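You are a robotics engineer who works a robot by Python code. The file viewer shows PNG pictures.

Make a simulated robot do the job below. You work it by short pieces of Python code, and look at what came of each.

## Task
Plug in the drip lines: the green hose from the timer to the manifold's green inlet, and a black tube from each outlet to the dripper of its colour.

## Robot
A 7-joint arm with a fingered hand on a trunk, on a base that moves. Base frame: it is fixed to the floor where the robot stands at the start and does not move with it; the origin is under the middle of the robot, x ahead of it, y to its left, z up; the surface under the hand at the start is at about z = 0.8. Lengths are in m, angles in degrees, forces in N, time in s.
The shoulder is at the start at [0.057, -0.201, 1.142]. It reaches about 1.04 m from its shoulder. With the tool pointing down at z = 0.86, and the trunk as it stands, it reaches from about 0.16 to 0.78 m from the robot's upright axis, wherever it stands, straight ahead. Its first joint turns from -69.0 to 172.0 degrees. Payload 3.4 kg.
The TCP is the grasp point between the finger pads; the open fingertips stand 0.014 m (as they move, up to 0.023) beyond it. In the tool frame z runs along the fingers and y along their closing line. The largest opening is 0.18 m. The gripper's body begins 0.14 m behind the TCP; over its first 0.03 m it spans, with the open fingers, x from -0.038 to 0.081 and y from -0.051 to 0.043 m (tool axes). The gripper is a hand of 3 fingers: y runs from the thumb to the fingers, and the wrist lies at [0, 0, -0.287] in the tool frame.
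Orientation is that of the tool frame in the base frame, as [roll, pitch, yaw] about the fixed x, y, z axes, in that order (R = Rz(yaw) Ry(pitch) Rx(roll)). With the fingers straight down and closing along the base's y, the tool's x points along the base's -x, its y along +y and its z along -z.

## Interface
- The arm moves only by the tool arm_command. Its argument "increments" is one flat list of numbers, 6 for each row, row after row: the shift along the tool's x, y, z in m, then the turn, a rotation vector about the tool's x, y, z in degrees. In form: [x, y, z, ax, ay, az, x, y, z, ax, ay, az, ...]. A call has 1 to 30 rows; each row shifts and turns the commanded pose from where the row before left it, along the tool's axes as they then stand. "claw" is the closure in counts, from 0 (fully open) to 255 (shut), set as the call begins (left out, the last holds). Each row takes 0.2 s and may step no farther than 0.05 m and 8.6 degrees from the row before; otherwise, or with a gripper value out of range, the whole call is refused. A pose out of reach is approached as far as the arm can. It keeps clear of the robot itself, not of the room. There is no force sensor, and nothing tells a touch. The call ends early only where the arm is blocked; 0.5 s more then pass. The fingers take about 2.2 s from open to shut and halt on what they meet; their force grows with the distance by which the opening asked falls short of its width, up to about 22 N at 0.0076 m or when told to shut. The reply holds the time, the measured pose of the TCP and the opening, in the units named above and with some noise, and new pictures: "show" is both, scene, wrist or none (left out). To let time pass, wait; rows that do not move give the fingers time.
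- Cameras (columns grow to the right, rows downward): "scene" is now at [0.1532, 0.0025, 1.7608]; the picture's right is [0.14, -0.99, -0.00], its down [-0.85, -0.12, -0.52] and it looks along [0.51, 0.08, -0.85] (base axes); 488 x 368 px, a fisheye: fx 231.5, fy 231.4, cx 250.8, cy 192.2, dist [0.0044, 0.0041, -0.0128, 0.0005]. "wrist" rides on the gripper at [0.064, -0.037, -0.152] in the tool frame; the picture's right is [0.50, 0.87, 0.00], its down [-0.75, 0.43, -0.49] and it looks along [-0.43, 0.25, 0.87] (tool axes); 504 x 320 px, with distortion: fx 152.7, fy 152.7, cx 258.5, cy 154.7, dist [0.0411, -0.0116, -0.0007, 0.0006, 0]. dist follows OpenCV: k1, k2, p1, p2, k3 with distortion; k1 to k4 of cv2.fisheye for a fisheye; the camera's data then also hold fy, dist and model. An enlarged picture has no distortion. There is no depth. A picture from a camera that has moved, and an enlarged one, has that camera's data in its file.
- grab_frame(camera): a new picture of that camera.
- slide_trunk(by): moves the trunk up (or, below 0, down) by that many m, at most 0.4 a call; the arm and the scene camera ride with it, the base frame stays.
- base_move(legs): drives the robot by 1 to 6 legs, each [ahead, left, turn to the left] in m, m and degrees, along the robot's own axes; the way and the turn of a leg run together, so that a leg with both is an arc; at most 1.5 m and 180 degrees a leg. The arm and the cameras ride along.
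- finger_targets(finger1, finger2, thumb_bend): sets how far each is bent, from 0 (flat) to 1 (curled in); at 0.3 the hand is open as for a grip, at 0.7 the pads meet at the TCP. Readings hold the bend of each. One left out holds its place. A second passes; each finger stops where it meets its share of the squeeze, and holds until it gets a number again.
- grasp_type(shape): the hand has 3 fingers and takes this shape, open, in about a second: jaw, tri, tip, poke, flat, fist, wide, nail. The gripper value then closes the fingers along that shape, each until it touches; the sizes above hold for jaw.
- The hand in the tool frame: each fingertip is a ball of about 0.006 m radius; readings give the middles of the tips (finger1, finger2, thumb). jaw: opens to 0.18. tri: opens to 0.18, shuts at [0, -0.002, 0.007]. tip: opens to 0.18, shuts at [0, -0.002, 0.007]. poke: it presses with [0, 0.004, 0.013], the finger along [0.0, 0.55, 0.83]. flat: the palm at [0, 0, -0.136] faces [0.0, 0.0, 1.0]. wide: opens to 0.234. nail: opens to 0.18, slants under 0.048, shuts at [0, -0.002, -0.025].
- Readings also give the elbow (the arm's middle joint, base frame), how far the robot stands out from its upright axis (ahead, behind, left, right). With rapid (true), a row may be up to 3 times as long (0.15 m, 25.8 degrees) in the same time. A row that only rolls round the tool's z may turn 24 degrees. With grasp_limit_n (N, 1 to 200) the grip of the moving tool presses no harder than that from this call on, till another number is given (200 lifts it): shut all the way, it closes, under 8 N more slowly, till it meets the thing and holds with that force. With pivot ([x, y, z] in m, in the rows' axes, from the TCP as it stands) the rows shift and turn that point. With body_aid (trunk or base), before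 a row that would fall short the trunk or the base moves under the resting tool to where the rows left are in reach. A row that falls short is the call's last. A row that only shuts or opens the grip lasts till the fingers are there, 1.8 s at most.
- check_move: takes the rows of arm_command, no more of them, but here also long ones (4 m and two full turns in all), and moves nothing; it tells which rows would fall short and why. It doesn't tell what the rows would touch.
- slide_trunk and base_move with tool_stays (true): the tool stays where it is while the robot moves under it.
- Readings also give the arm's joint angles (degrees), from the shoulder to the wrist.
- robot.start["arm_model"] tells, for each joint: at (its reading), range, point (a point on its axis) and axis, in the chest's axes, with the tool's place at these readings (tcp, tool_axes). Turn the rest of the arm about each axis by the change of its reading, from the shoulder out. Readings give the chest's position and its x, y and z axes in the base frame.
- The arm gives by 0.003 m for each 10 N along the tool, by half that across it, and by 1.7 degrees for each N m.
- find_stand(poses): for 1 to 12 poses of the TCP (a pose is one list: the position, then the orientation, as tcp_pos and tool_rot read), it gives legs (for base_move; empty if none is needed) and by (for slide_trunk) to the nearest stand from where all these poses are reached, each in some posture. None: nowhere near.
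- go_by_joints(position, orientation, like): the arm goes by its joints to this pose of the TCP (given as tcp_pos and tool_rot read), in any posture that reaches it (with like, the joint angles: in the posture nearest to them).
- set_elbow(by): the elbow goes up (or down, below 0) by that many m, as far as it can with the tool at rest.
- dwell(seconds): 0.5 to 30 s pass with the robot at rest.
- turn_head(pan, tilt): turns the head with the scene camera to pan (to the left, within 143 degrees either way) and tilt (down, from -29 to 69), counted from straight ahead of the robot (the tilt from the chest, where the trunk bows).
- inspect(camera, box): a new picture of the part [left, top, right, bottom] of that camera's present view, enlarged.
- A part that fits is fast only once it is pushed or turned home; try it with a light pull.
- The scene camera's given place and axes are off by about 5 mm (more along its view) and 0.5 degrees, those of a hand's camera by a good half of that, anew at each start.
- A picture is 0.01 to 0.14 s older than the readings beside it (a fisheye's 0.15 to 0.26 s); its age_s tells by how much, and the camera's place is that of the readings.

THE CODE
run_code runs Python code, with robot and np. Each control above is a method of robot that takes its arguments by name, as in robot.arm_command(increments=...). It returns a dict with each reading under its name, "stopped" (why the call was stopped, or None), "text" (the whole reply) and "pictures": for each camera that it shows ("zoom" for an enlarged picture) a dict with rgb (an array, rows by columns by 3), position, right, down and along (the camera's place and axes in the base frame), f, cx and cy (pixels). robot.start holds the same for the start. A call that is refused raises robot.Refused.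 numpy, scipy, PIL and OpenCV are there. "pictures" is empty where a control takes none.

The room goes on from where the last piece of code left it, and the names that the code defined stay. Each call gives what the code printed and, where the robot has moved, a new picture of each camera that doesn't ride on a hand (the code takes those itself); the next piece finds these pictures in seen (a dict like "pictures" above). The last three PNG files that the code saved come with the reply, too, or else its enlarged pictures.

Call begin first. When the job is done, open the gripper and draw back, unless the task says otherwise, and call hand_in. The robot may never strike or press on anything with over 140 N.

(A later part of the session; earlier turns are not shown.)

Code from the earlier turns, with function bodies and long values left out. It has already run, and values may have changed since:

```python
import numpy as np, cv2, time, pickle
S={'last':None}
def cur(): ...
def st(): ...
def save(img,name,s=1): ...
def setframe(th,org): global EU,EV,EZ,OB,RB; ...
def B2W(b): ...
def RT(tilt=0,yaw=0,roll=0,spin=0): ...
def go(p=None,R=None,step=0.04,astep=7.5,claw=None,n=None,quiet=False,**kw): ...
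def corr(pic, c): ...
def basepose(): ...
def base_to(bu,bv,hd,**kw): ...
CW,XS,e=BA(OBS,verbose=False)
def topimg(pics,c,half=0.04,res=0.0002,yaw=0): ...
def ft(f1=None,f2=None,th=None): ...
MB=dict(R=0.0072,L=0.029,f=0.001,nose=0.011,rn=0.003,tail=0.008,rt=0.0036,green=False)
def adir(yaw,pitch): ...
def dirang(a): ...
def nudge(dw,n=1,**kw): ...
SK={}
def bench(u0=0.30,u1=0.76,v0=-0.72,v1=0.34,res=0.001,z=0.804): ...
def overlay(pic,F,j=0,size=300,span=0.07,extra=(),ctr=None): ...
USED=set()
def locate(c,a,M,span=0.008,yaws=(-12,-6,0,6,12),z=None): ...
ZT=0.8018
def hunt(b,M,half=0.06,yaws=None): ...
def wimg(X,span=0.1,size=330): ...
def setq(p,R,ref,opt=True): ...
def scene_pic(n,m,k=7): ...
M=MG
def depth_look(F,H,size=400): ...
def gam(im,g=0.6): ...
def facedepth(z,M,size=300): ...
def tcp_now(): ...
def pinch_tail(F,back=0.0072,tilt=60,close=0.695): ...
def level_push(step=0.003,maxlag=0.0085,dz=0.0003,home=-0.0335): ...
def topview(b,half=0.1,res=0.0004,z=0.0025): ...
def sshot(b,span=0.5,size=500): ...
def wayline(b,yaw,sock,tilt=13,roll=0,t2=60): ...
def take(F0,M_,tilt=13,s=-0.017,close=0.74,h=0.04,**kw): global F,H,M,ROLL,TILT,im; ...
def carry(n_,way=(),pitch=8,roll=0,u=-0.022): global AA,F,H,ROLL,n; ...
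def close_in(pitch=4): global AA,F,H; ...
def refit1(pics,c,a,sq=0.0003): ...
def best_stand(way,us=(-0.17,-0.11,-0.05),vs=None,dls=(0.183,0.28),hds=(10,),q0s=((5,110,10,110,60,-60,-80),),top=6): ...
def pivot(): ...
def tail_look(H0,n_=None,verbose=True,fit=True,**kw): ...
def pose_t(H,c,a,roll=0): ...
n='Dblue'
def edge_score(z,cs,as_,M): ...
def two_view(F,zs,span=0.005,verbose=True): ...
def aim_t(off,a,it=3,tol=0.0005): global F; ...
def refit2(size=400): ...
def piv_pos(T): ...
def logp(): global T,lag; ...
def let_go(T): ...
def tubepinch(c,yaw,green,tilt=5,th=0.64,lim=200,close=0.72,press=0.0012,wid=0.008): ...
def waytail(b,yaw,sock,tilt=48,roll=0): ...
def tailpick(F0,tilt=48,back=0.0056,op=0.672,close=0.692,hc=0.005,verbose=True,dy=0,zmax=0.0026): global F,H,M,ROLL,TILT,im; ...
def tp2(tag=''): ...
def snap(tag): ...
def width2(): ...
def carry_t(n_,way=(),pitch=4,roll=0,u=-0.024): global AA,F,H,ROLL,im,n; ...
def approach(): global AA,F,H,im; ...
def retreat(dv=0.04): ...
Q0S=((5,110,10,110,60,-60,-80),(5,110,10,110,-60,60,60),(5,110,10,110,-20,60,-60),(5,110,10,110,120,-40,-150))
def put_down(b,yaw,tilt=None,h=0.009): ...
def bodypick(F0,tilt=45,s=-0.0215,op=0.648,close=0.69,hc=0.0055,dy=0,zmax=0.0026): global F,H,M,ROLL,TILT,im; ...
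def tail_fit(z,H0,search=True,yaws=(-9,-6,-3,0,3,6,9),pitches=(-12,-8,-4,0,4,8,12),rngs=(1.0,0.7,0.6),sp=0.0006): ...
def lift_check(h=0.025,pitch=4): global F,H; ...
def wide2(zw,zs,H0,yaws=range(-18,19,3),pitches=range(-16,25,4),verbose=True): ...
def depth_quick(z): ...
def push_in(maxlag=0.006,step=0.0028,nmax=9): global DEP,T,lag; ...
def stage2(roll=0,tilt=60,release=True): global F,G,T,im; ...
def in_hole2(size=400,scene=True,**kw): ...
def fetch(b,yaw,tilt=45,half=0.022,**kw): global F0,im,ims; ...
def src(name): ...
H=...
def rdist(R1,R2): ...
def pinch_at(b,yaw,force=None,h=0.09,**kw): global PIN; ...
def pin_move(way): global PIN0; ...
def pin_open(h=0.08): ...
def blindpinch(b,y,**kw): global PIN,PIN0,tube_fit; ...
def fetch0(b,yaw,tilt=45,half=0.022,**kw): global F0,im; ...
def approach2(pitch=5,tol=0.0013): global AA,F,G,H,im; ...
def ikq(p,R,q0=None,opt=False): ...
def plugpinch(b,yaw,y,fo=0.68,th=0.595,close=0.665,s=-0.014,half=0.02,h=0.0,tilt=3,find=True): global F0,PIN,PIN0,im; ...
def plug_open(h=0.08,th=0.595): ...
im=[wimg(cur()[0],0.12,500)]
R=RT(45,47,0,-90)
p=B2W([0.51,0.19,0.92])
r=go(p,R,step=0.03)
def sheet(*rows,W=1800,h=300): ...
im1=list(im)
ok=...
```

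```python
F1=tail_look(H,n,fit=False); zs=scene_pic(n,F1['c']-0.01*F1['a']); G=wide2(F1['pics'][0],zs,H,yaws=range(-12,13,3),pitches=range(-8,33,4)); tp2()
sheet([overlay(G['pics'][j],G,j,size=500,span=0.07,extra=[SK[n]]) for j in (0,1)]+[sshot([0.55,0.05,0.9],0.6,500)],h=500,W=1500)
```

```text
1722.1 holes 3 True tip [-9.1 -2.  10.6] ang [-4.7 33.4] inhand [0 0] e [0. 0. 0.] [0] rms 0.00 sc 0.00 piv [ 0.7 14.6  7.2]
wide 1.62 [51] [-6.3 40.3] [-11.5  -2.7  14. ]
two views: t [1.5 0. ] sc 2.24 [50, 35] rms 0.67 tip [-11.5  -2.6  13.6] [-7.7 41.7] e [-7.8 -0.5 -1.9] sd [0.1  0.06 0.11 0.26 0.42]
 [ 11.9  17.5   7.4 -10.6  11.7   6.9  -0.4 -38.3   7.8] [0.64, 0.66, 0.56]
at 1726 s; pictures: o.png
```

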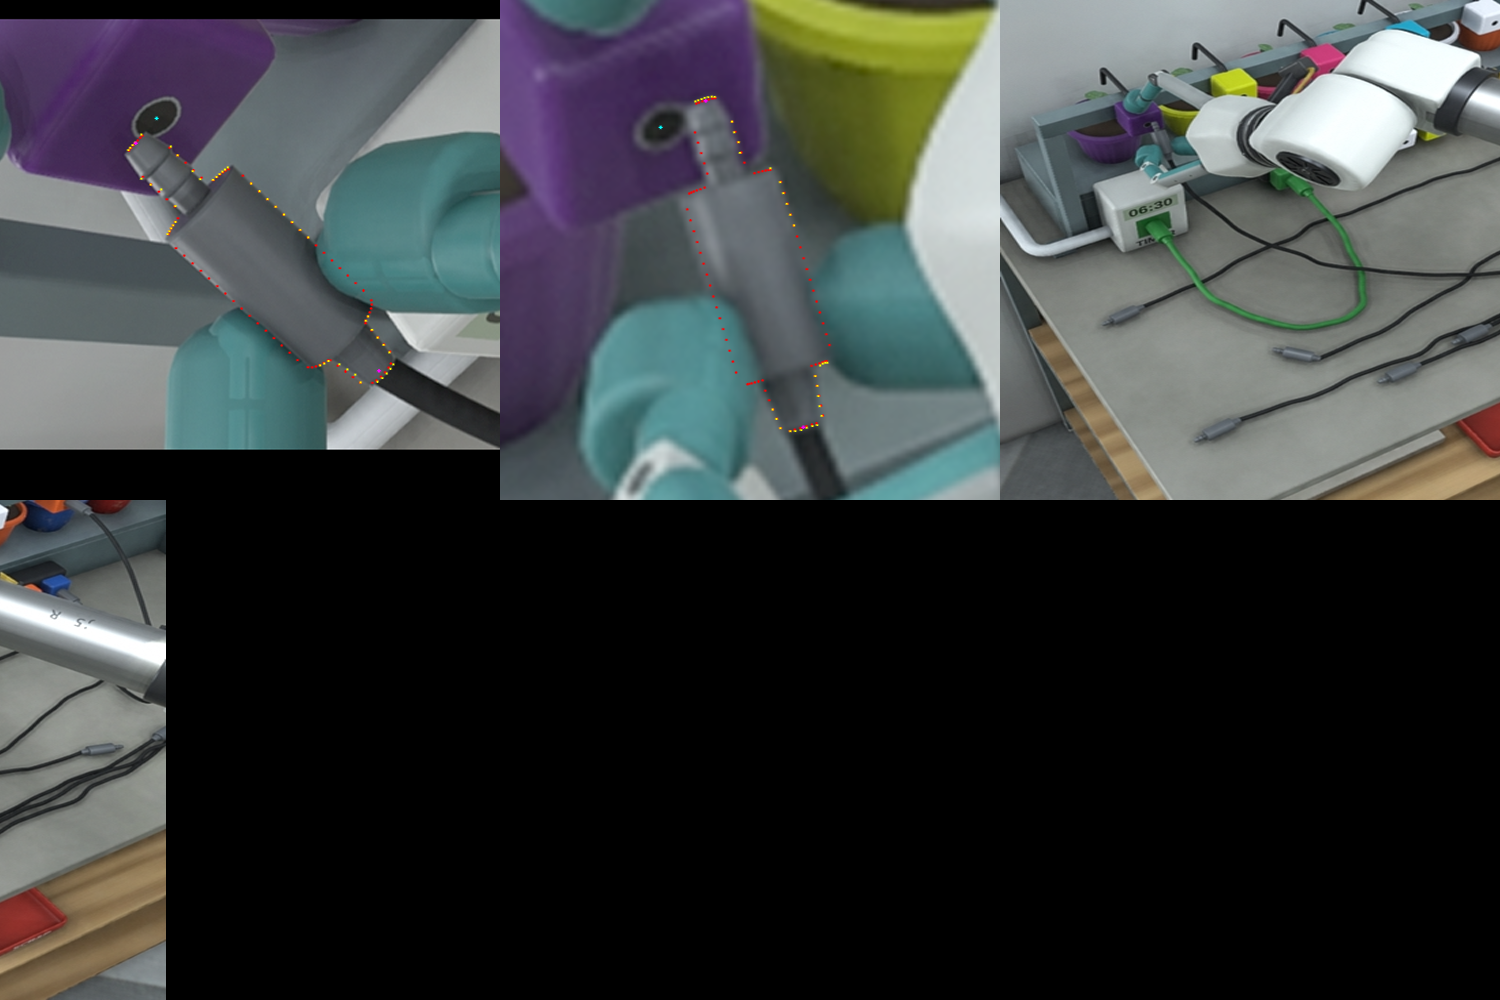

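```python
pv=pivot(); R=RT(45,25,0,-90)
r=go(B2W([0.59,0.17,1.0])-RT(47,10,0,-90)@pv,RT(47,10,0,-90),step=0.02)
r=go(B2W([0.535,0.205,ZT+0.03])-R@pv,R,step=0.025); tp2(); im=[wimg(cur()[0],0.09,400)]
r=go(B2W([0.535,0.21,ZT+0.0075])-R@pv,R,step=0.006); tp2('z %.1f'%((cur()[0]+cur()[1]@pivot())[2]*1000-ZT*1000)); im.append(wimg(cur()[0],0.09,400))
X=cur()[0]+cur()[1]@pivot(); F=locate(X+0.02*adir(15,0),adir(15,0),M,span=0.005,yaws=(-15,-10,-5,0,5,10)); print(F['n'],F['sc'],dirang(F['a'])); im.append(overlay(F['pic'],F,size=400,span=0.07))
sheet(im,h=400)
```

```text
[ 11.   18.3   7.   -8.9  10.1   6.9  -0.4 -38.3   7.8] [0.64, 0.67, 0.56]
z 8.6 [  9.1  19.4   7.2  -7.4  10.6   6.3  -0.4 -38.3   7.8] [0.65, 0.68, 0.56]
[12] 0.5614941120147705 (np.float64(5.480543501298582), np.float64(0.4486785870456335))
at 1732 s; pictures: scene, o.png
```

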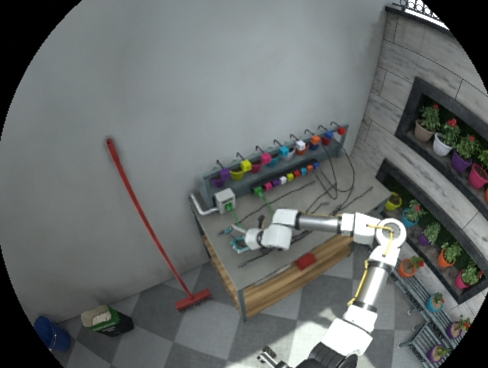

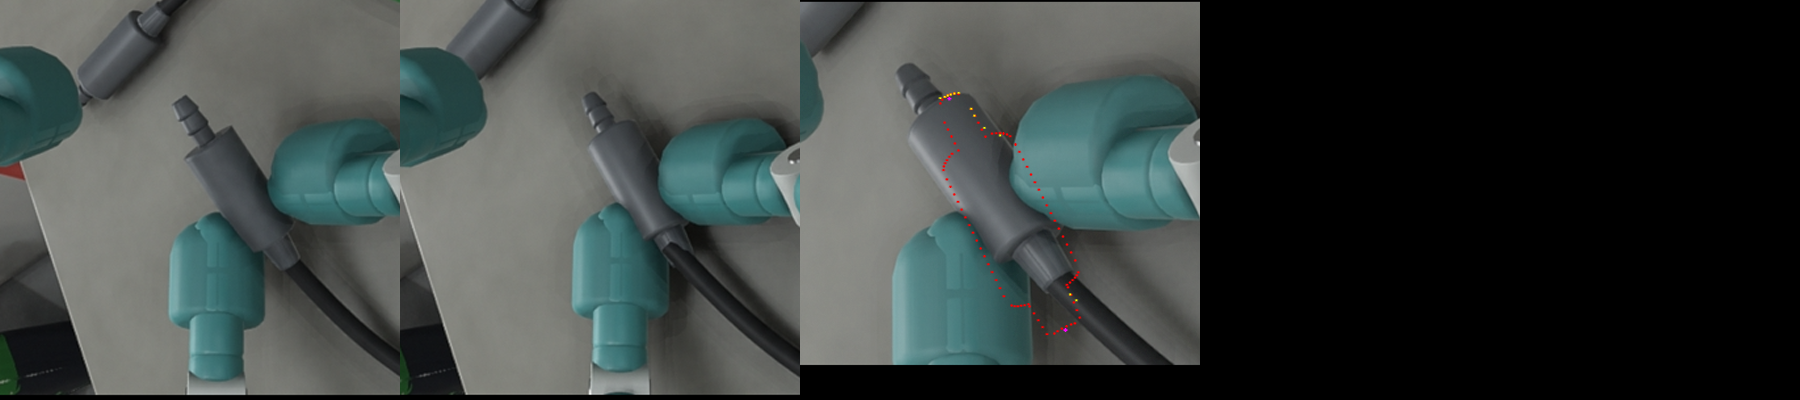

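```python
ft(0.655,0.66,None); ft(0.618,0.618,None); nudge(0.012*EZ,2); nudge(0.035*EZ-0.04*adir(25,0),3)
F0=hunt((0.545,0.215),MB,half=0.06,yaws=range(-60,100,6))
sheet([F0['img'],wimg(B2W([0.53,0.2,ZT]),0.2,500)],h=500)
```

```text
hunt [0.52  0.284 0.809] 72 1.33
at 1738 s; pictures: scene, o.png
```

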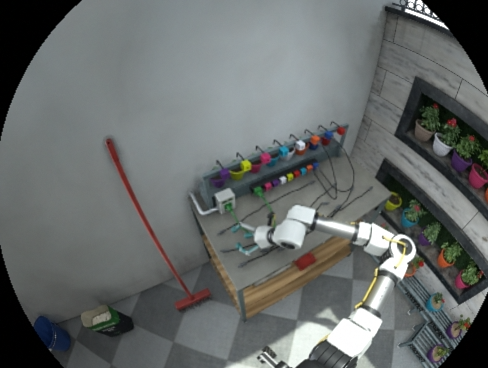

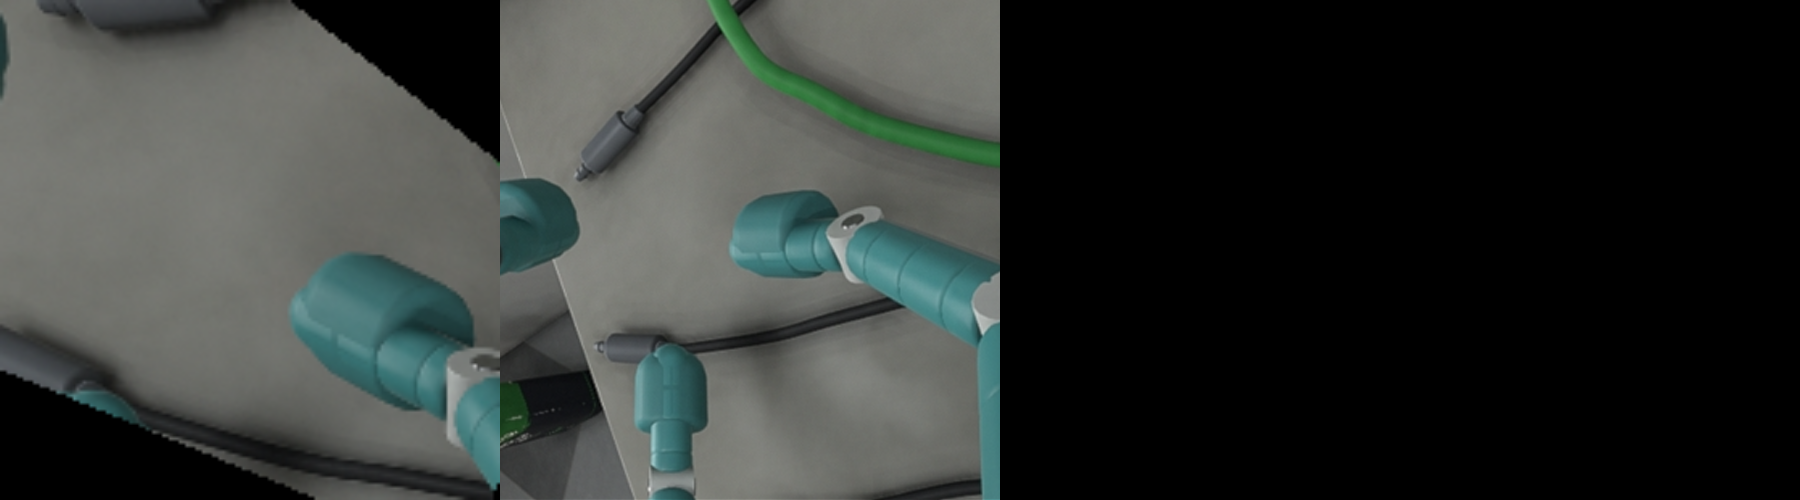

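```python
s_=src('bodypick')[1].replace("zmax=0.0026):","zmax=0.0026,asym=0.0):").replace("ft(0.666,0.668,None); tp2('a'); ft(close-0.008,close,None)","ft(0.667,0.667,None); tp2('a'); ft(close-asym/2,close+asym/2,None)").replace("close=0.69,","close=0.686,")
lib=s_+r'''
def backstop(gap=0.0188):
    yp=pivot()[1]; b=float(np.clip(0.70+(yp-gap+0.0062)/0.23,0.66,0.72)); ft(None,None,b); tp2('thumb %.3f'%b)
'''
open('lib37.py','w').write(lib); exec(lib)
nudge(0.03*EZ,1)
ok=fetch0((0.514,0.272),66,half=0.04,s=-0.021); print(ok,S['last']['joint angles'])
if ok:
    ok=lift_check(h=0.012,pitch=2); print(ok)
    if ok:
        backstop(); F=tail_look(H); im.append(overlay(F['pics'][0],F,size=300,span=0.07))
sheet(im,h=360)
```

```text
hunt [0.523 0.281 0.809] 66 1.77
bodypick err mm: s -0.7 y 0.6 z 0.5 [51] plug z 5.9 [[0.0167, 0.0094, 0.0068], [-0.0176, 0.0105, 0.0069]]
a [ 15.7  10.4   6.6 -14.9   8.9   6.6  -0.4 -38.3   7.8] [0.65, 0.65, 0.56]
b z 818.7 [ 13.   10.8   7.1  -9.2  11.    5.9  -0.4 -38.3   7.8] [0.65, 0.67, 0.56]
True [-40.4, 109.0, 30.1, 97.4, -34.8, 35.5, -68.7]
1750.1  ang [62.7 -1.4] inhand [-2.7 48.8] e [-9.9 -0.6 -0.2] [47] rms 0.76 sc 1.67 piv [ 4.4 14.4  7. ]
width 22.7 [ 15.7  15.8   8.8  -7.   13.1   5.3  -0.4 -38.3   7.8] [0.63, 0.67, 0.56]
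True
thumb 0.708 [  7.9  10.1   6.8 -10.1   6.1   5.4  -0.3  -7.2   8.4] [0.67, 0.68, 0.7]
1751.5  ang [59.9  6. ] inhand [-5.6 41.4] e [-8.1 -0.4 -0.7] [8] rms 0.62 sc 0.32 piv [-1.1  8.1  6.1]
at 1752 s; pictures: scene, o.png
```

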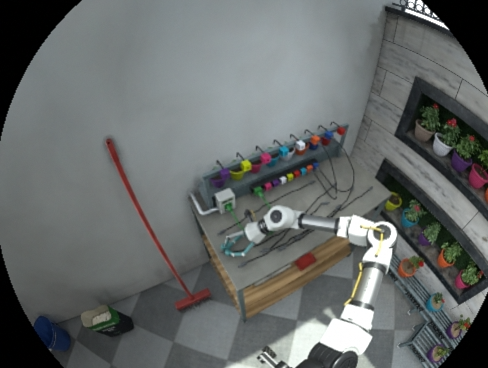

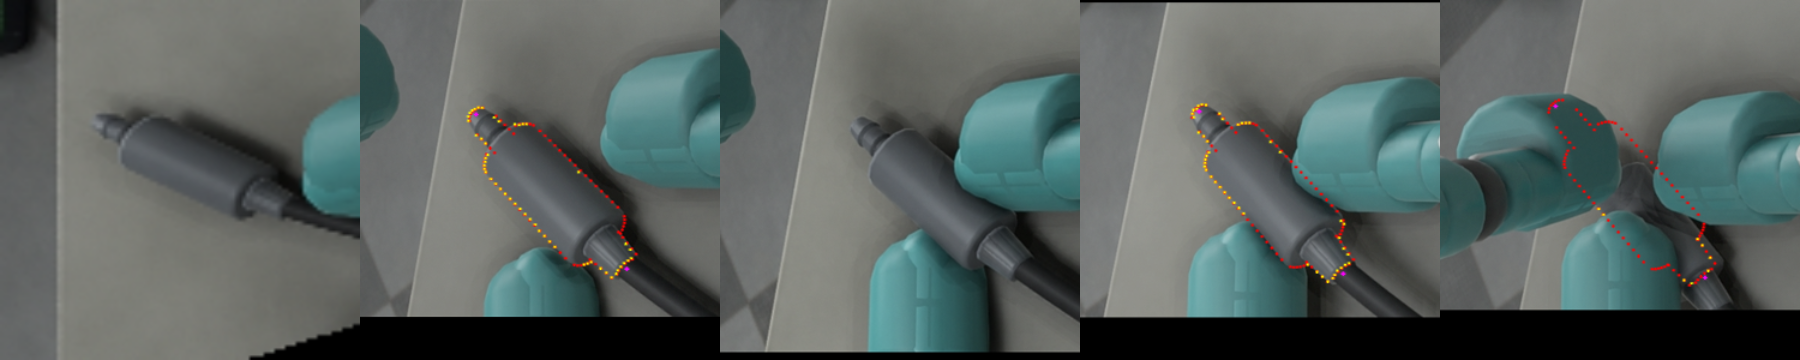

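```python
ft(0.62,0.62,0.56); nudge(0.015*EZ,2); nudge(0.06*EZ,2); im=[wimg(B2W([0.51,0.25,ZT]),0.15,400)]
r=go(B2W([0.50,0.22,1.1]),RT(45,40,0,-90),step=0.04); r=go(B2W([0.55,0.27,1.2]),RT(60,0,0,-90),step=0.04); print(r['ok'],S['last']['joint angles'])
img=bench(u0=0.34,u1=0.74,v0=-0.66,v1=0.34,res=0.00075); sheet([img]+im,h=533)
```

```text
True [3.8, 138.2, 32.0, 104.6, -89.2, 52.1, 61.0]
at 1759 s; pictures: scene, o.png
```

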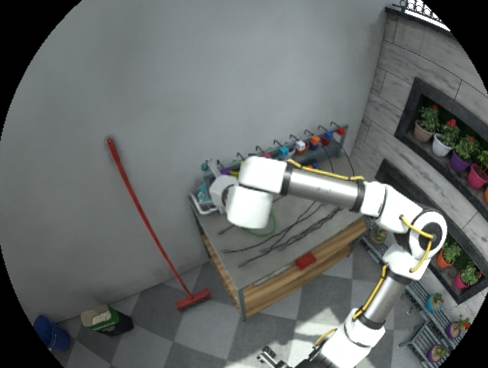

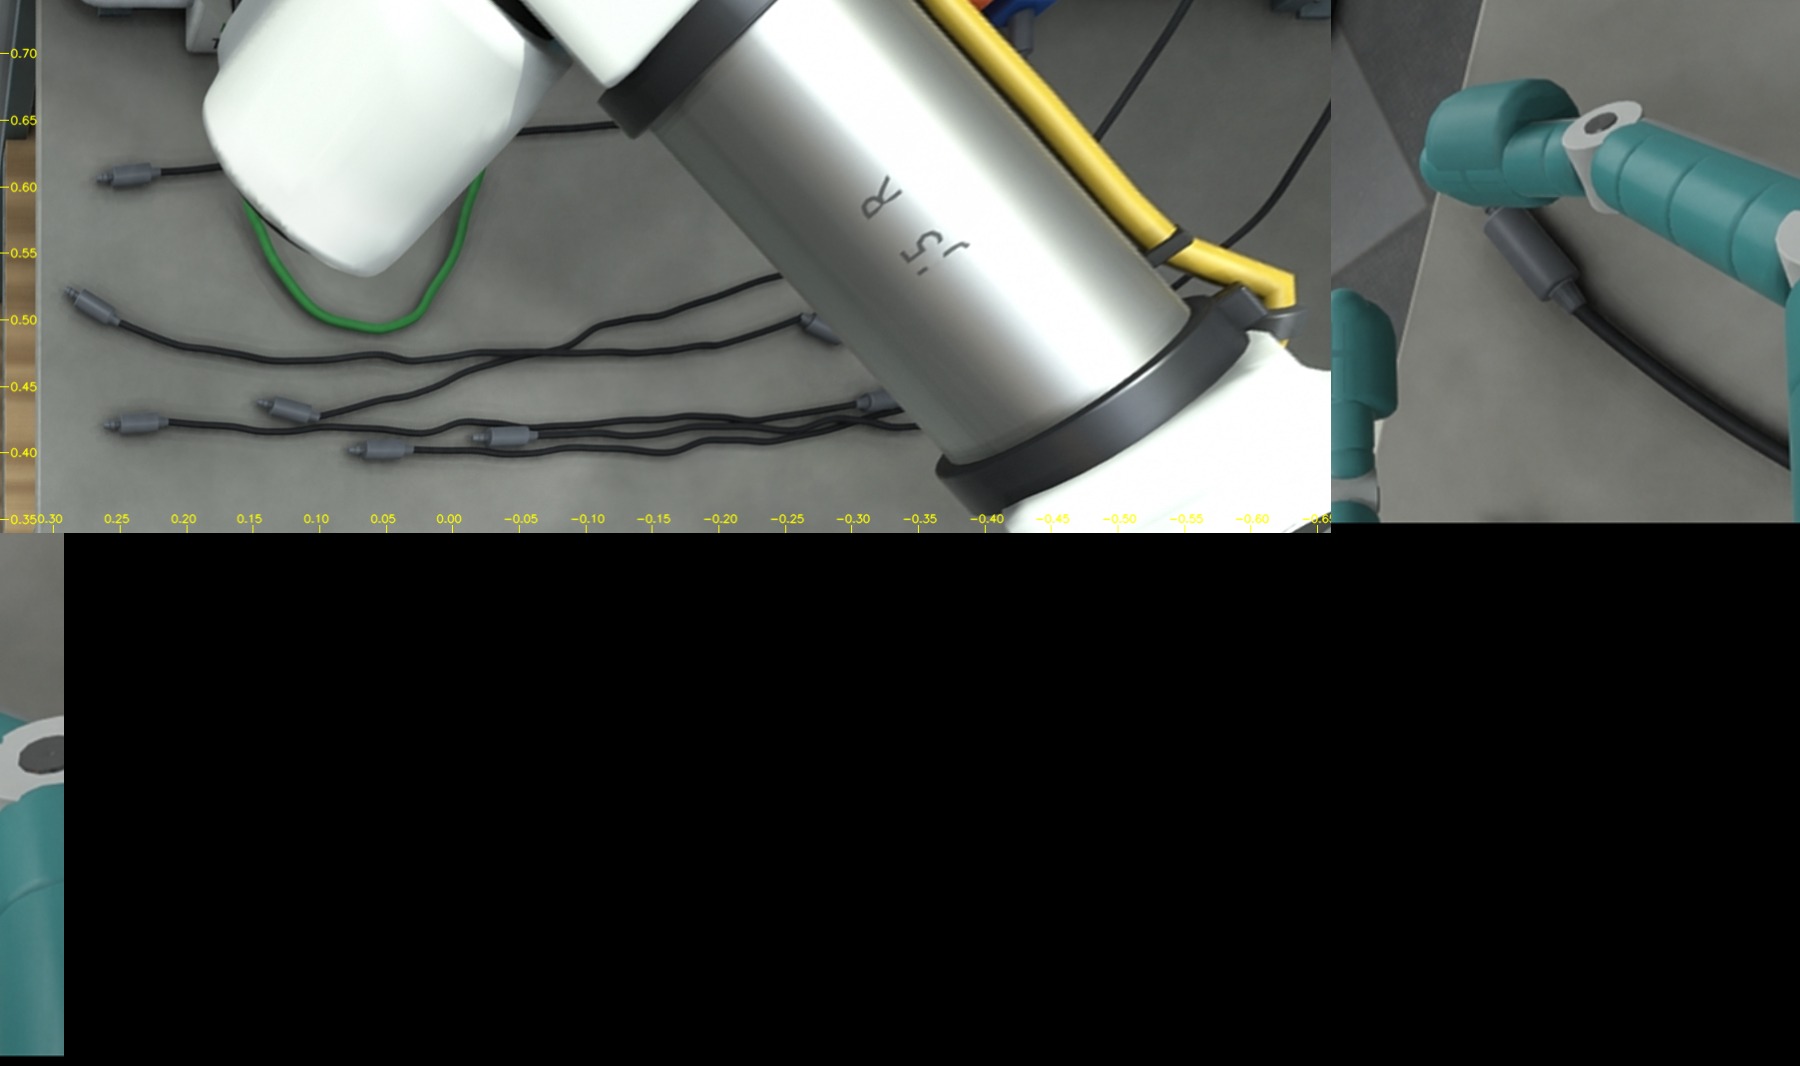

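```python
r=go(B2W([0.45,0.1,1.1]),RT(20,0,0,-90),step=0.04)
base_to(-0.11,0.28,10); print(basepose())
r=go(B2W([0.47,-0.25,0.95]),RT(3,55,0,0),step=0.04); print(r['ok'],S['last']['joint angles']); ft(0.55,0.55,0.5)
F0=hunt((0.49,-0.28),MB,half=0.05,yaws=range(-170,-60,6))
w=robot.grab_frame(camera='wrist')['pictures']['wrist']; wc=corr(w,CW)
img,_=topimg([wc],B2W([0.52,-0.28,ZT+0.005]),0.15,0.0005)
sheet([F0['img'],img],h=600,W=1200)
```

```text
base [-0.1123  0.2841 10.13  ]
[-0.1124  0.2861 10.03  ]
OFF by 0.0098 m 0.3 deg 
False [9.8, 106.6, 4.5, 70.7, -72.1, 95.2, 28.0]
hunt [ 0.487 -0.292  0.809] -116 1.44
at 1768 s; pictures: scene, o.png
```

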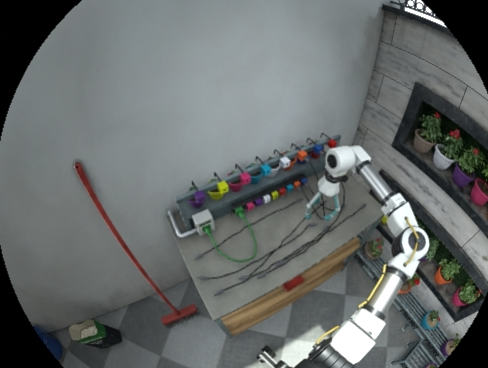

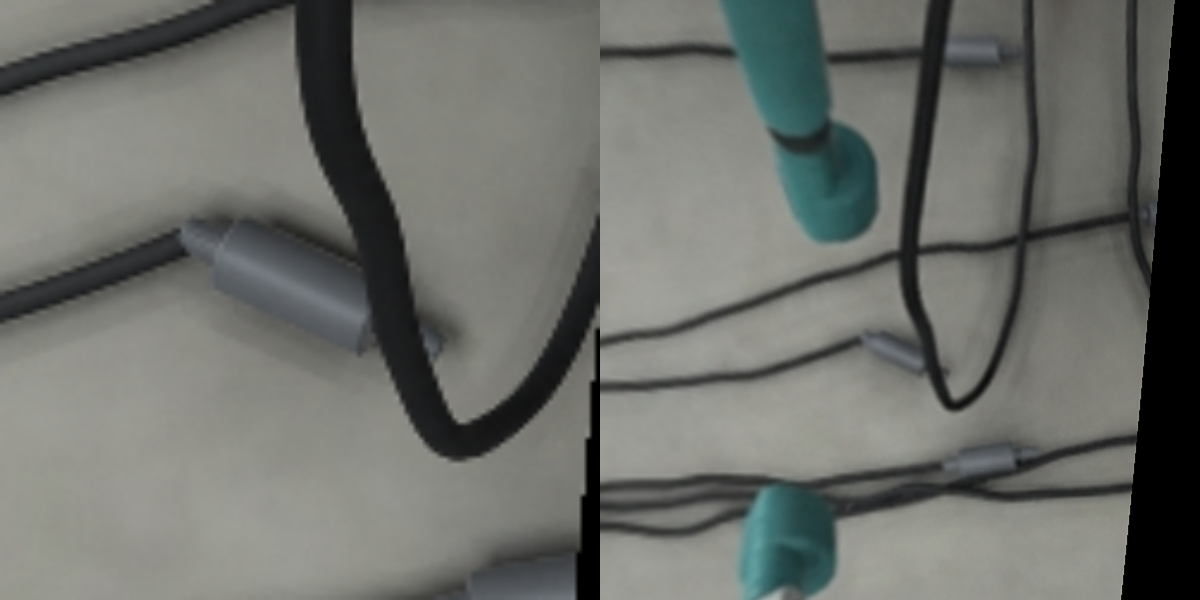

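```python
ft(0.66,0.66,0.58)
P=plugpinch((0.493,-0.279),-116,64,s=-0.015); print(P,S['last']['joint angles'])
sheet(im+[sshot([0.5,-0.3,0.86],0.35,400)],h=400,W=1600)
```

```text
plug [ 0.4931 -0.2809  0.8064] -114 sc 1.85 [69]
z 0.3 0.3
width 22.4 [  9.5   4.6   7.4  -9.4   3.5   6.1  -0.8 -18.4   6.8] [0.68, 0.68, 0.65]
(array([ 0.5266, -0.1996,  0.8086]), np.float64(-114.34031602470915)) [-0.5, 99.8, 3.9, 70.5, -75.6, 83.8, 15.8]
at 1776 s; pictures: scene, o.png
```

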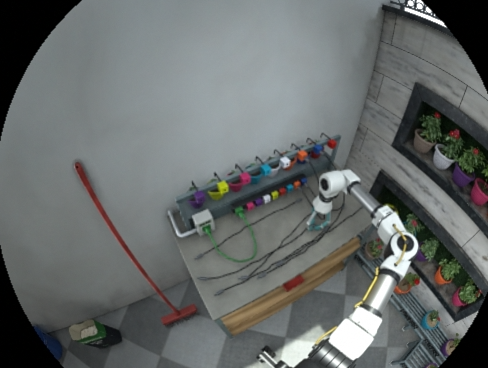

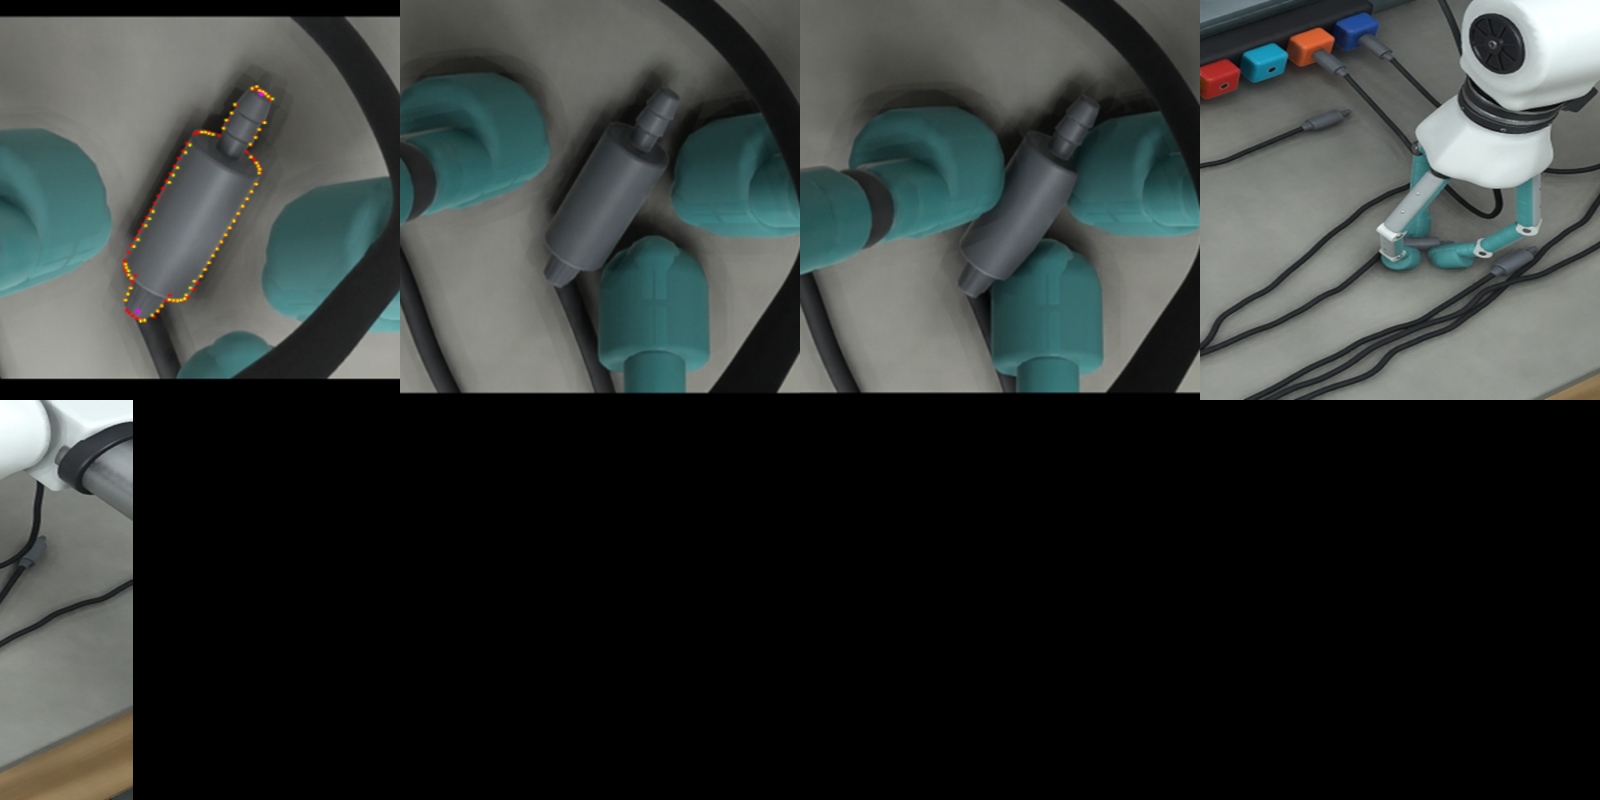

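```python
ok=pin_move([(0.493,-0.275,0.012,0),(0.495,-0.245,0.03,5),(0.53,-0.235,0.04,30),(0.578,-0.245,0.03,55),(0.578,-0.252,0.012,50),(0.576,-0.25,0.001,47)])
im=[wimg(cur()[0],0.12,400),sshot([0.55,-0.25,0.86],0.35,400)]; plug_open(0.03)
im.append(wimg(B2W([0.576,-0.25,ZT]),0.15,400)); im.append(sshot([0.5,0.2,0.8],0.35,400)); sheet(im,h=400,W=1600); print(S['last']['joint angles'])
```

```text
True width 23.1
True width 23.1
True width 23.1
True width 23.1
True width 22.4
True width 22.4
[-32.4, 117.3, 19.4, 52.0, -55.1, 82.3, -38.7]
at 1787 s; pictures: scene, o.png
```

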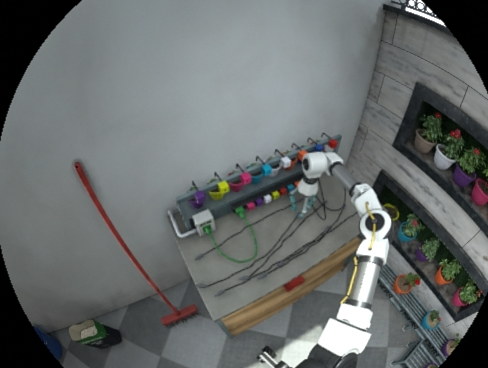

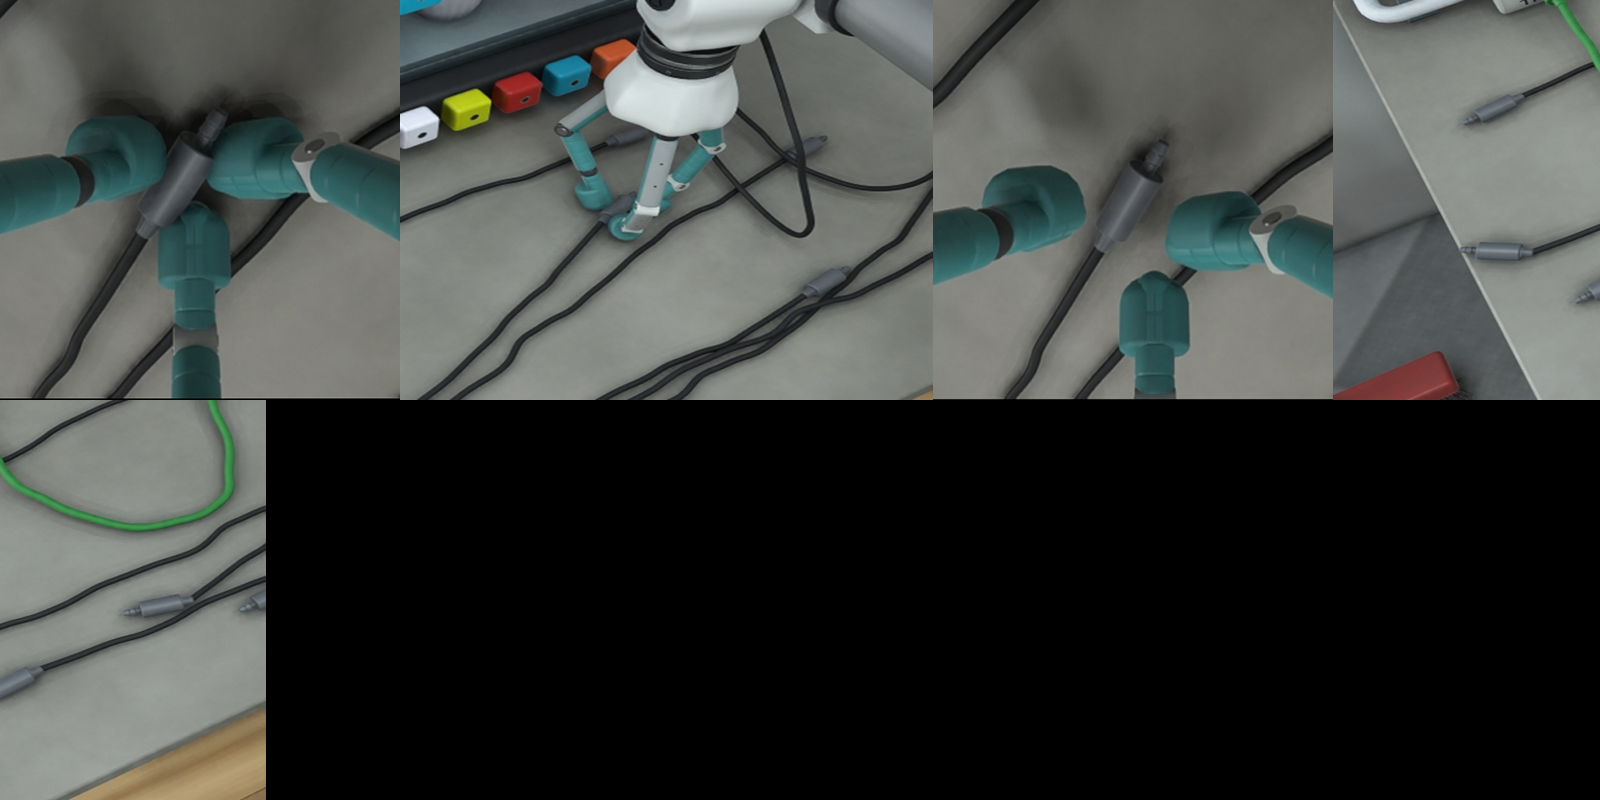

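```python
r=go(B2W([0.55,-0.2,0.92]),cur()[1],step=0.03); r=go(B2W([0.48,-0.12,1.0]),cur()[1],step=0.04)
print(Q0S)
way=waytail((0.576,-0.25),-67,'Mpurple',tilt=45)
res=best_stand(way,us=(-0.17,-0.11,-0.05),vs=(0.2,0.28,0.36),dls=(0.183,),q0s=Q0S)
```

```text
((5, 110, 10, 110, 60, -60, -80), (5, 110, 10, 110, -60, 60, 60), (5, 110, 10, 110, -20, 60, -60), (5, 110, 10, 110, 120, -40, -150))
26 (-0.17, 0.36, 10, 0.183) elbow v -0.20 [-23. 118.  17.  94.  65. -74. -74.] [-36. 118.  16.  93.  59. -66. -63.] [ -19.  118.   -1.   96.   67.  -16. -122.]
26 (-0.17, 0.36, 10, 0.183) elbow v -0.20 [-23. 118.  17.  94.  65. -74. -74.] [-36. 118.  16.  93.  59. -66. -63.] [ -19.  118.   -1.   96.   67.  -16. -122.]
26 (-0.17, 0.36, 10, 0.183) elbow v -0.19 [ -25.  121.   22.   72. -106.   70.   85.] [ -37.  121.   22.   72. -109.   62.   95.] [-28. 109.  19.  75. -70.  27.   2.]
25 (-0.17, 0.36, 10, 0.183) elbow v -0.18 [ -24.  122.   20.   72. -105.   70.   85.] [ -37.  122.   21.   72. -108.   61.   95.] [-27. 110.  17.  75. -69.  26.   2.]
23 (-0.11, 0.28, 10, 0.183) elbow v -0.26 [ -15.  121.   18.   92. -109.   79.   98.] [ -28.  121.   18.   93. -114.   72.  109.] [-11. 123.  -5.  95. -87.  17.  36.]
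21 (-0.17, 0.28, 10, 0.183) elbow v -0.25 [ -27.  125.   26.   79. -106.   76.   94.] [ -39.  126.   26.   79. -110.   68.  104.] [-26. 119.  13.  83. -80.  22.  24.]
at 1790 s; pictures: scene
```

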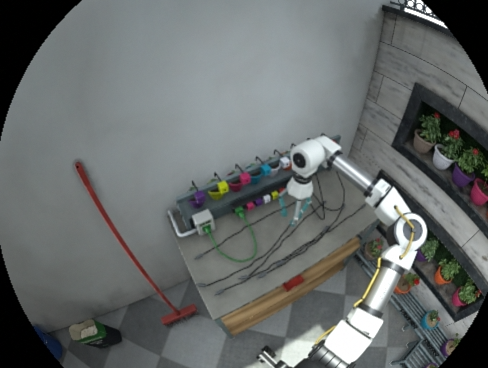

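```python
R=RT(45,-67,0,-90); p=B2W([0.55,-0.19,0.92])
ok=setq(p,R,[-15,121,18,92,-109,79,98]); print(ok,S['last']['joint angles'])
if ok:
    ok=fetch0((0.576,-0.25),-67,half=0.035,s=-0.021); print(ok,S['last']['joint angles'])
    if ok: ok=lift_check(h=0.02,pitch=3); print(ok)
    sheet(im,h=400,W=1600)
```

```text
setq [ -16.  124.   20.  100. -108.   84.  107.] e 0.000 m 23 zmin 0.92 umax 0.55 0.49
t 1792.7 p [0.5714, -0.1018, 0.9187] rot [-135.1, -0.2, -148.1] w 0.023 q [-15.6, 123.8, 20.2, 100.7, -107.1, 84.3, 106.8] base [-0.1546, 0.2634, 19.2] trunk [-0.182, 0.36]
True [-15.6, 123.8, 20.2, 100.7, -107.1, 84.3, 106.8]
hunt [ 0.58  -0.262  0.809] -67 1.89
bodypick err mm: s 0.5 y -0.6 z 0.7 [75] plug z 5.4 [[0.0185, 0.0096, 0.0064], [-0.0168, 0.0084, 0.0063]]
a [ 13.6   8.2   8.2 -14.4   8.3   7.6   0.4 -37.3   6.8] [0.66, 0.66, 0.56]
b z 819.1 [ 10.7   8.1   7.1 -10.6   3.7   8.    0.4 -37.3   6.8] [0.67, 0.67, 0.56]
True [-28.0, 120.9, 19.0, 94.1, -114.1, 73.9, 110.0]
1803.6  ang [-79.    4.2] inhand [-11.7  44.3] e [-6.1 -1.2 -0.6] [54] rms 0.54 sc 1.94 piv [-2.3  7.2  7.9]
width 21.9 [  8.6   8.    7.6 -13.3   6.5   8.2   0.4 -37.3   6.8] [0.67, 0.66, 0.56]
True
at 1804 s; pictures: scene, o.png
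```

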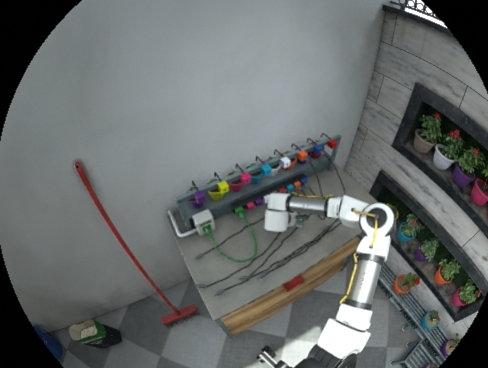

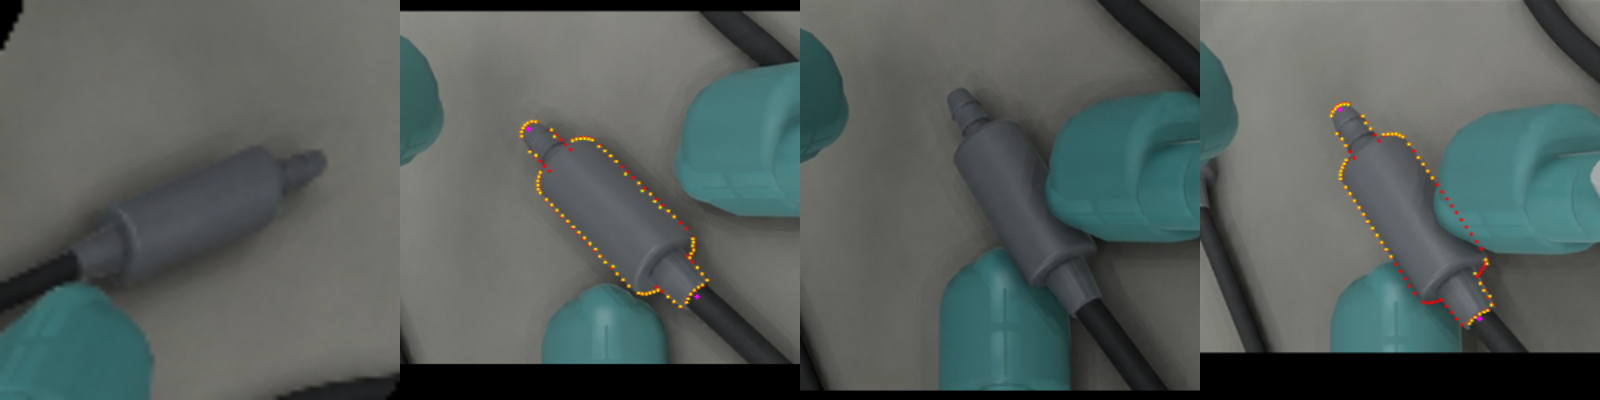

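```python
ok=carry_t('Mpurple',way=[([0.61,-0.22,0.85],-55,3,0),([0.64,-0.16,0.85],-25,3,0)],pitch=3,roll=0,u=-0.018); im1=list(im); tp2()
if ok:
    ok=approach2(pitch=1); print(ok); tp2()
    if ok: push_in()
    sheet(im1+im)
else: sheet(im1)
```

```text
True width 21.9 [4.6, 101.0, -5.8, 94.9, -85.1, 28.4, 5.1]
1808.4 holes 4 True tip [-18.8   1.3  -1.9] ang [0.2 4.4] inhand [-11.7  42.8] e [-6.3 -1.3 -0.6] [51] rms 0.74 sc 1.91 piv [-2.3  7.2  7.9]
two views: t [2. 0.] sc 1.80 [51, 29] rms 0.69 tip [-18.1   1.9  -2.9] [-0.2  5.3] e [-5.7 -0.5 -2.1] sd [0.06 0.05 0.08 0.16 0.26]
 [  8.6   8.    7.6 -13.3   6.5   8.2   0.4 -37.3   6.8] [0.68, 0.66, 0.56]
  aim [-4.9 -2.1  0.9] [-0.3  1.2] 4 True
two views: t [2.  0.5] sc 1.81 [46, 14] rms 0.65 tip [-4.2 -1.6 -0.2] [-0.   0.5] e [-5.  -0.1 -2.8] sd [0.06 0.06 0.11 0.22 0.36]
two views: t [-1.5  2. ] sc 2.07 [52, 25] rms 0.68 tip [-3.6  0.2  0.9] [-0.4  1.9] e [-5.8 -0.7 -1.8] sd [0.06 0.07 0.11 0.2  0.34]
True
 [  8.6   8.    7.6 -13.3   6.5   8.2   0.4 -37.3   6.8] [0.68, 0.66, 0.56]
  cmd 5.6 lag 0.1 piv [-32.2   0.8   0.6] [ 10.   9.   8. -13.   6.   8.] depth [ 1.5  2.  -2.   4. ]
  cmd 8.4 lag 0.2 piv [-30.2   1.6   0.1] [  8.  10.   8. -14.   7.   8.] depth [ 1.5  3.  -2.   4. ]
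  cmd 11.2 lag 1.4 piv [-28.6   1.    0.2] [  8.  10.   8. -14.   7.   8.] depth [ 1.5  4.  -2.   4. ]
  cmd 14.0 lag 1.8 piv [-27.1   1.4   0.9] [  7.  11.   8. -14.   8.   8.] depth [ 1.6  6.5 -2.   4. ]
  cmd 16.8 lag 2.5 piv [-25.1   0.7   1.6] [  7.  11.   8. -15.   8.   8.] depth [ 1.7  6.5 -2.   4. ]
  cmd 19.6 lag 2.0 piv [-22.4  -0.2   2.1] [  6.  12.   8. -14.   8.   8.] depth [1.6 6.5 0.  4. ]
  cmd 22.4 lag 1.8 piv [-19.2   0.8   2.6] [  6.  12.   8. -14.   8.   8.] depth [1.9 6.5 0.  1. ]
  cmd 25.2 lag 1.9 piv [-16.1   0.6   2.2] [  7.  12.   9. -14.   8.   8.] depth [1.8 6.5 0.  1. ]
at 1815 s; pictures: scene, o.png
```

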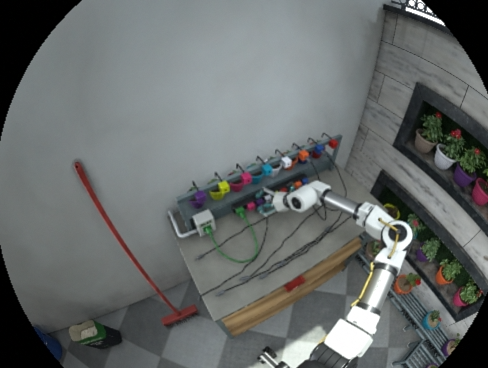

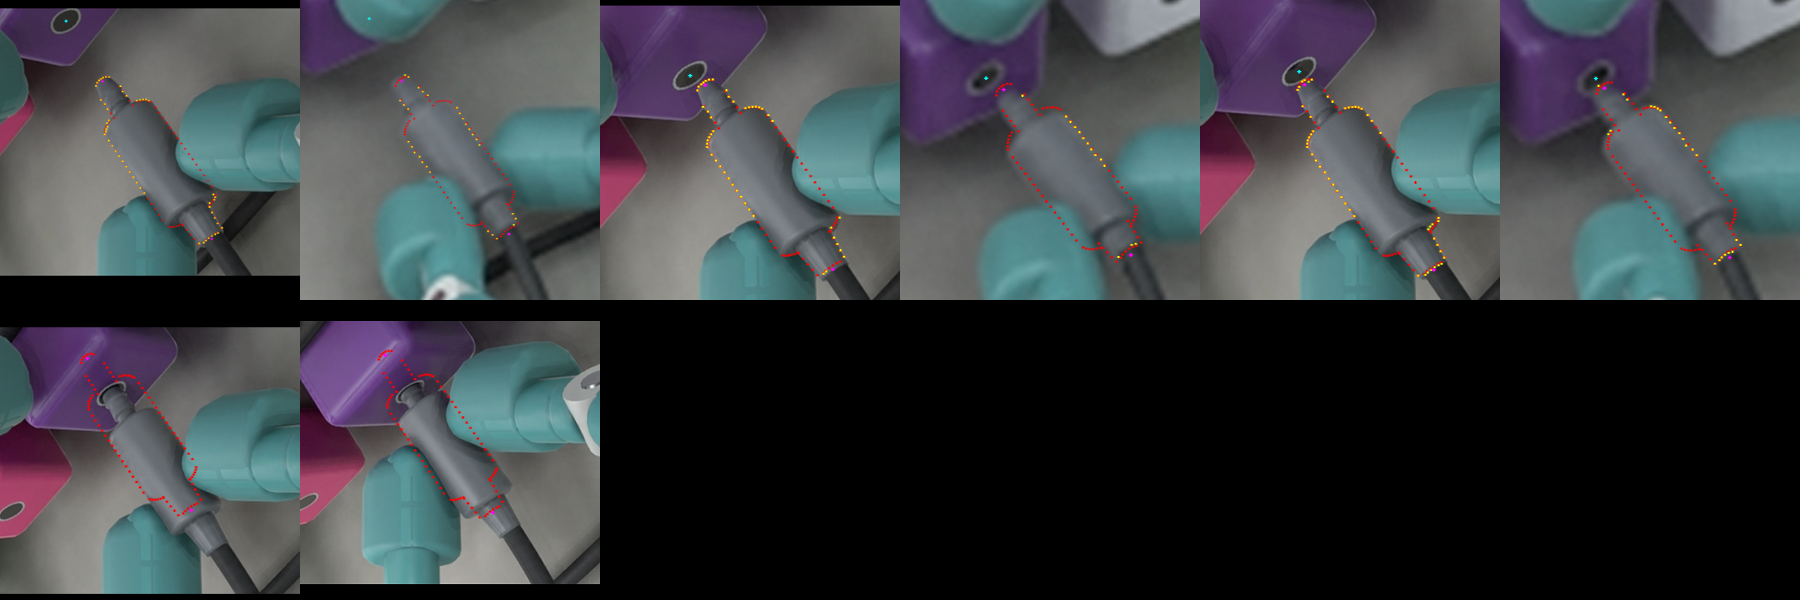

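```python
G=stage2(); print(G['gap']); sheet(im)
```

```text
in hole [ 2.3  6.5 -2.   4. ] [58, 35] rms 0.81 gap 5.2 tip [ 6.5 -0.6  1.3] [-2.5  4.8]
pinch err [-0.   0.3 -0.1] 1
 [  8.3   4.4   6.9  -6.9   4.2   7.4   0.  -36.5   7. ] [0.69, 0.69, 0.57]
  cmd 1.0 lag 0.7 piv [-39.3   1.   -0.8] [ 8.  5.  7. -8.  5.  8.] depth [ 1.6  9.  -4.   4. ]
  cmd 3.8 lag 2.3 piv [-38.7   1.    0. ] [ 8.  6.  8. -9.  6.  8.] depth [ 1.6  8.5 -2.   1. ]
  cmd 6.6 lag 3.1 piv [-36.3   1.2   1.2] [  8.   5.   6. -10.   5.   9.] depth [ 1.6  8.5 -2.  -2. ]
  cmd 9.4 lag 1.5 piv [-33.3   0.2  -1.5] [ 8.  8.  8. -9.  9.  8.] depth [ 1.6 10.   4.  -2. ]
  cmd 12.2 lag 3.4 piv [-31.3  -0.7   1.6] [ 9.  5.  7. -8.  4.  7.] depth [ 1.5 12.5  0.  -2. ]
  cmd 15.0 lag 4.7 piv [-30.8   0.9  -0.8] [  8.   7.   8. -10.   8.   8.] depth [ 1.5 12.5  0.   1. ]
in hole [ 2.2 12.   0.   4. ] [58, 35] rms 0.72 gap -0.1 tip [11.9 -0.5  1.3] [-0.6  3.9]
-8.972354872561274e-05
at 1832 s; pictures: scene, o.png
```

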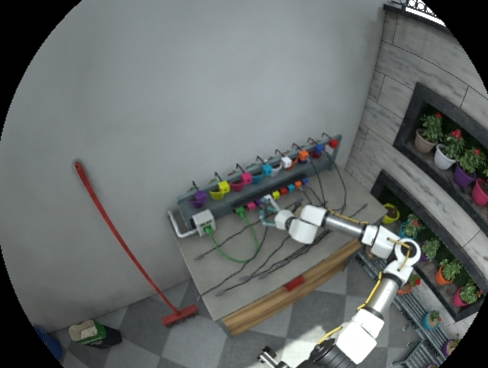

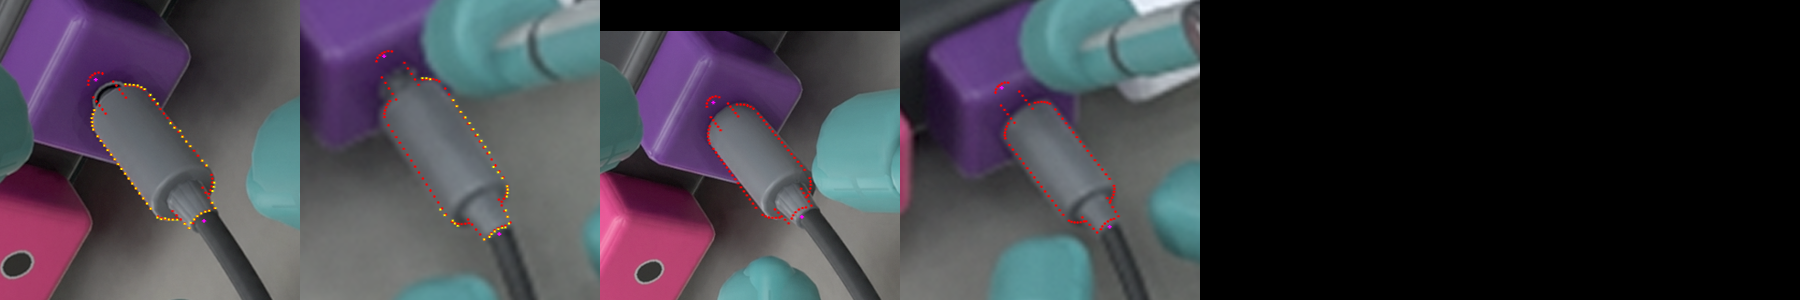

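```python
USED.add('Mpurple')
def parkview(b=(0.36,-0.35,1.02),**kw):
    r=go(B2W(list(b)),RT(15,0,0,-90),step=0.04); print(r['ok'],S['last']['joint angles'])
nudge(-0.02*EU+0.05*EZ,3); nudge(-0.06*EU+0.08*EZ,3)
parkview((0.33,-0.3,1.05))
img=bench(u0=0.34,u1=0.74,v0=-0.5,v1=0.34,res=0.0006); save(img,'o.png')
```

```text
True [52.6, 135.1, -45.2, 90.2, -52.2, 79.6, -20.5]
at 1837 s; pictures: scene, o.png
```

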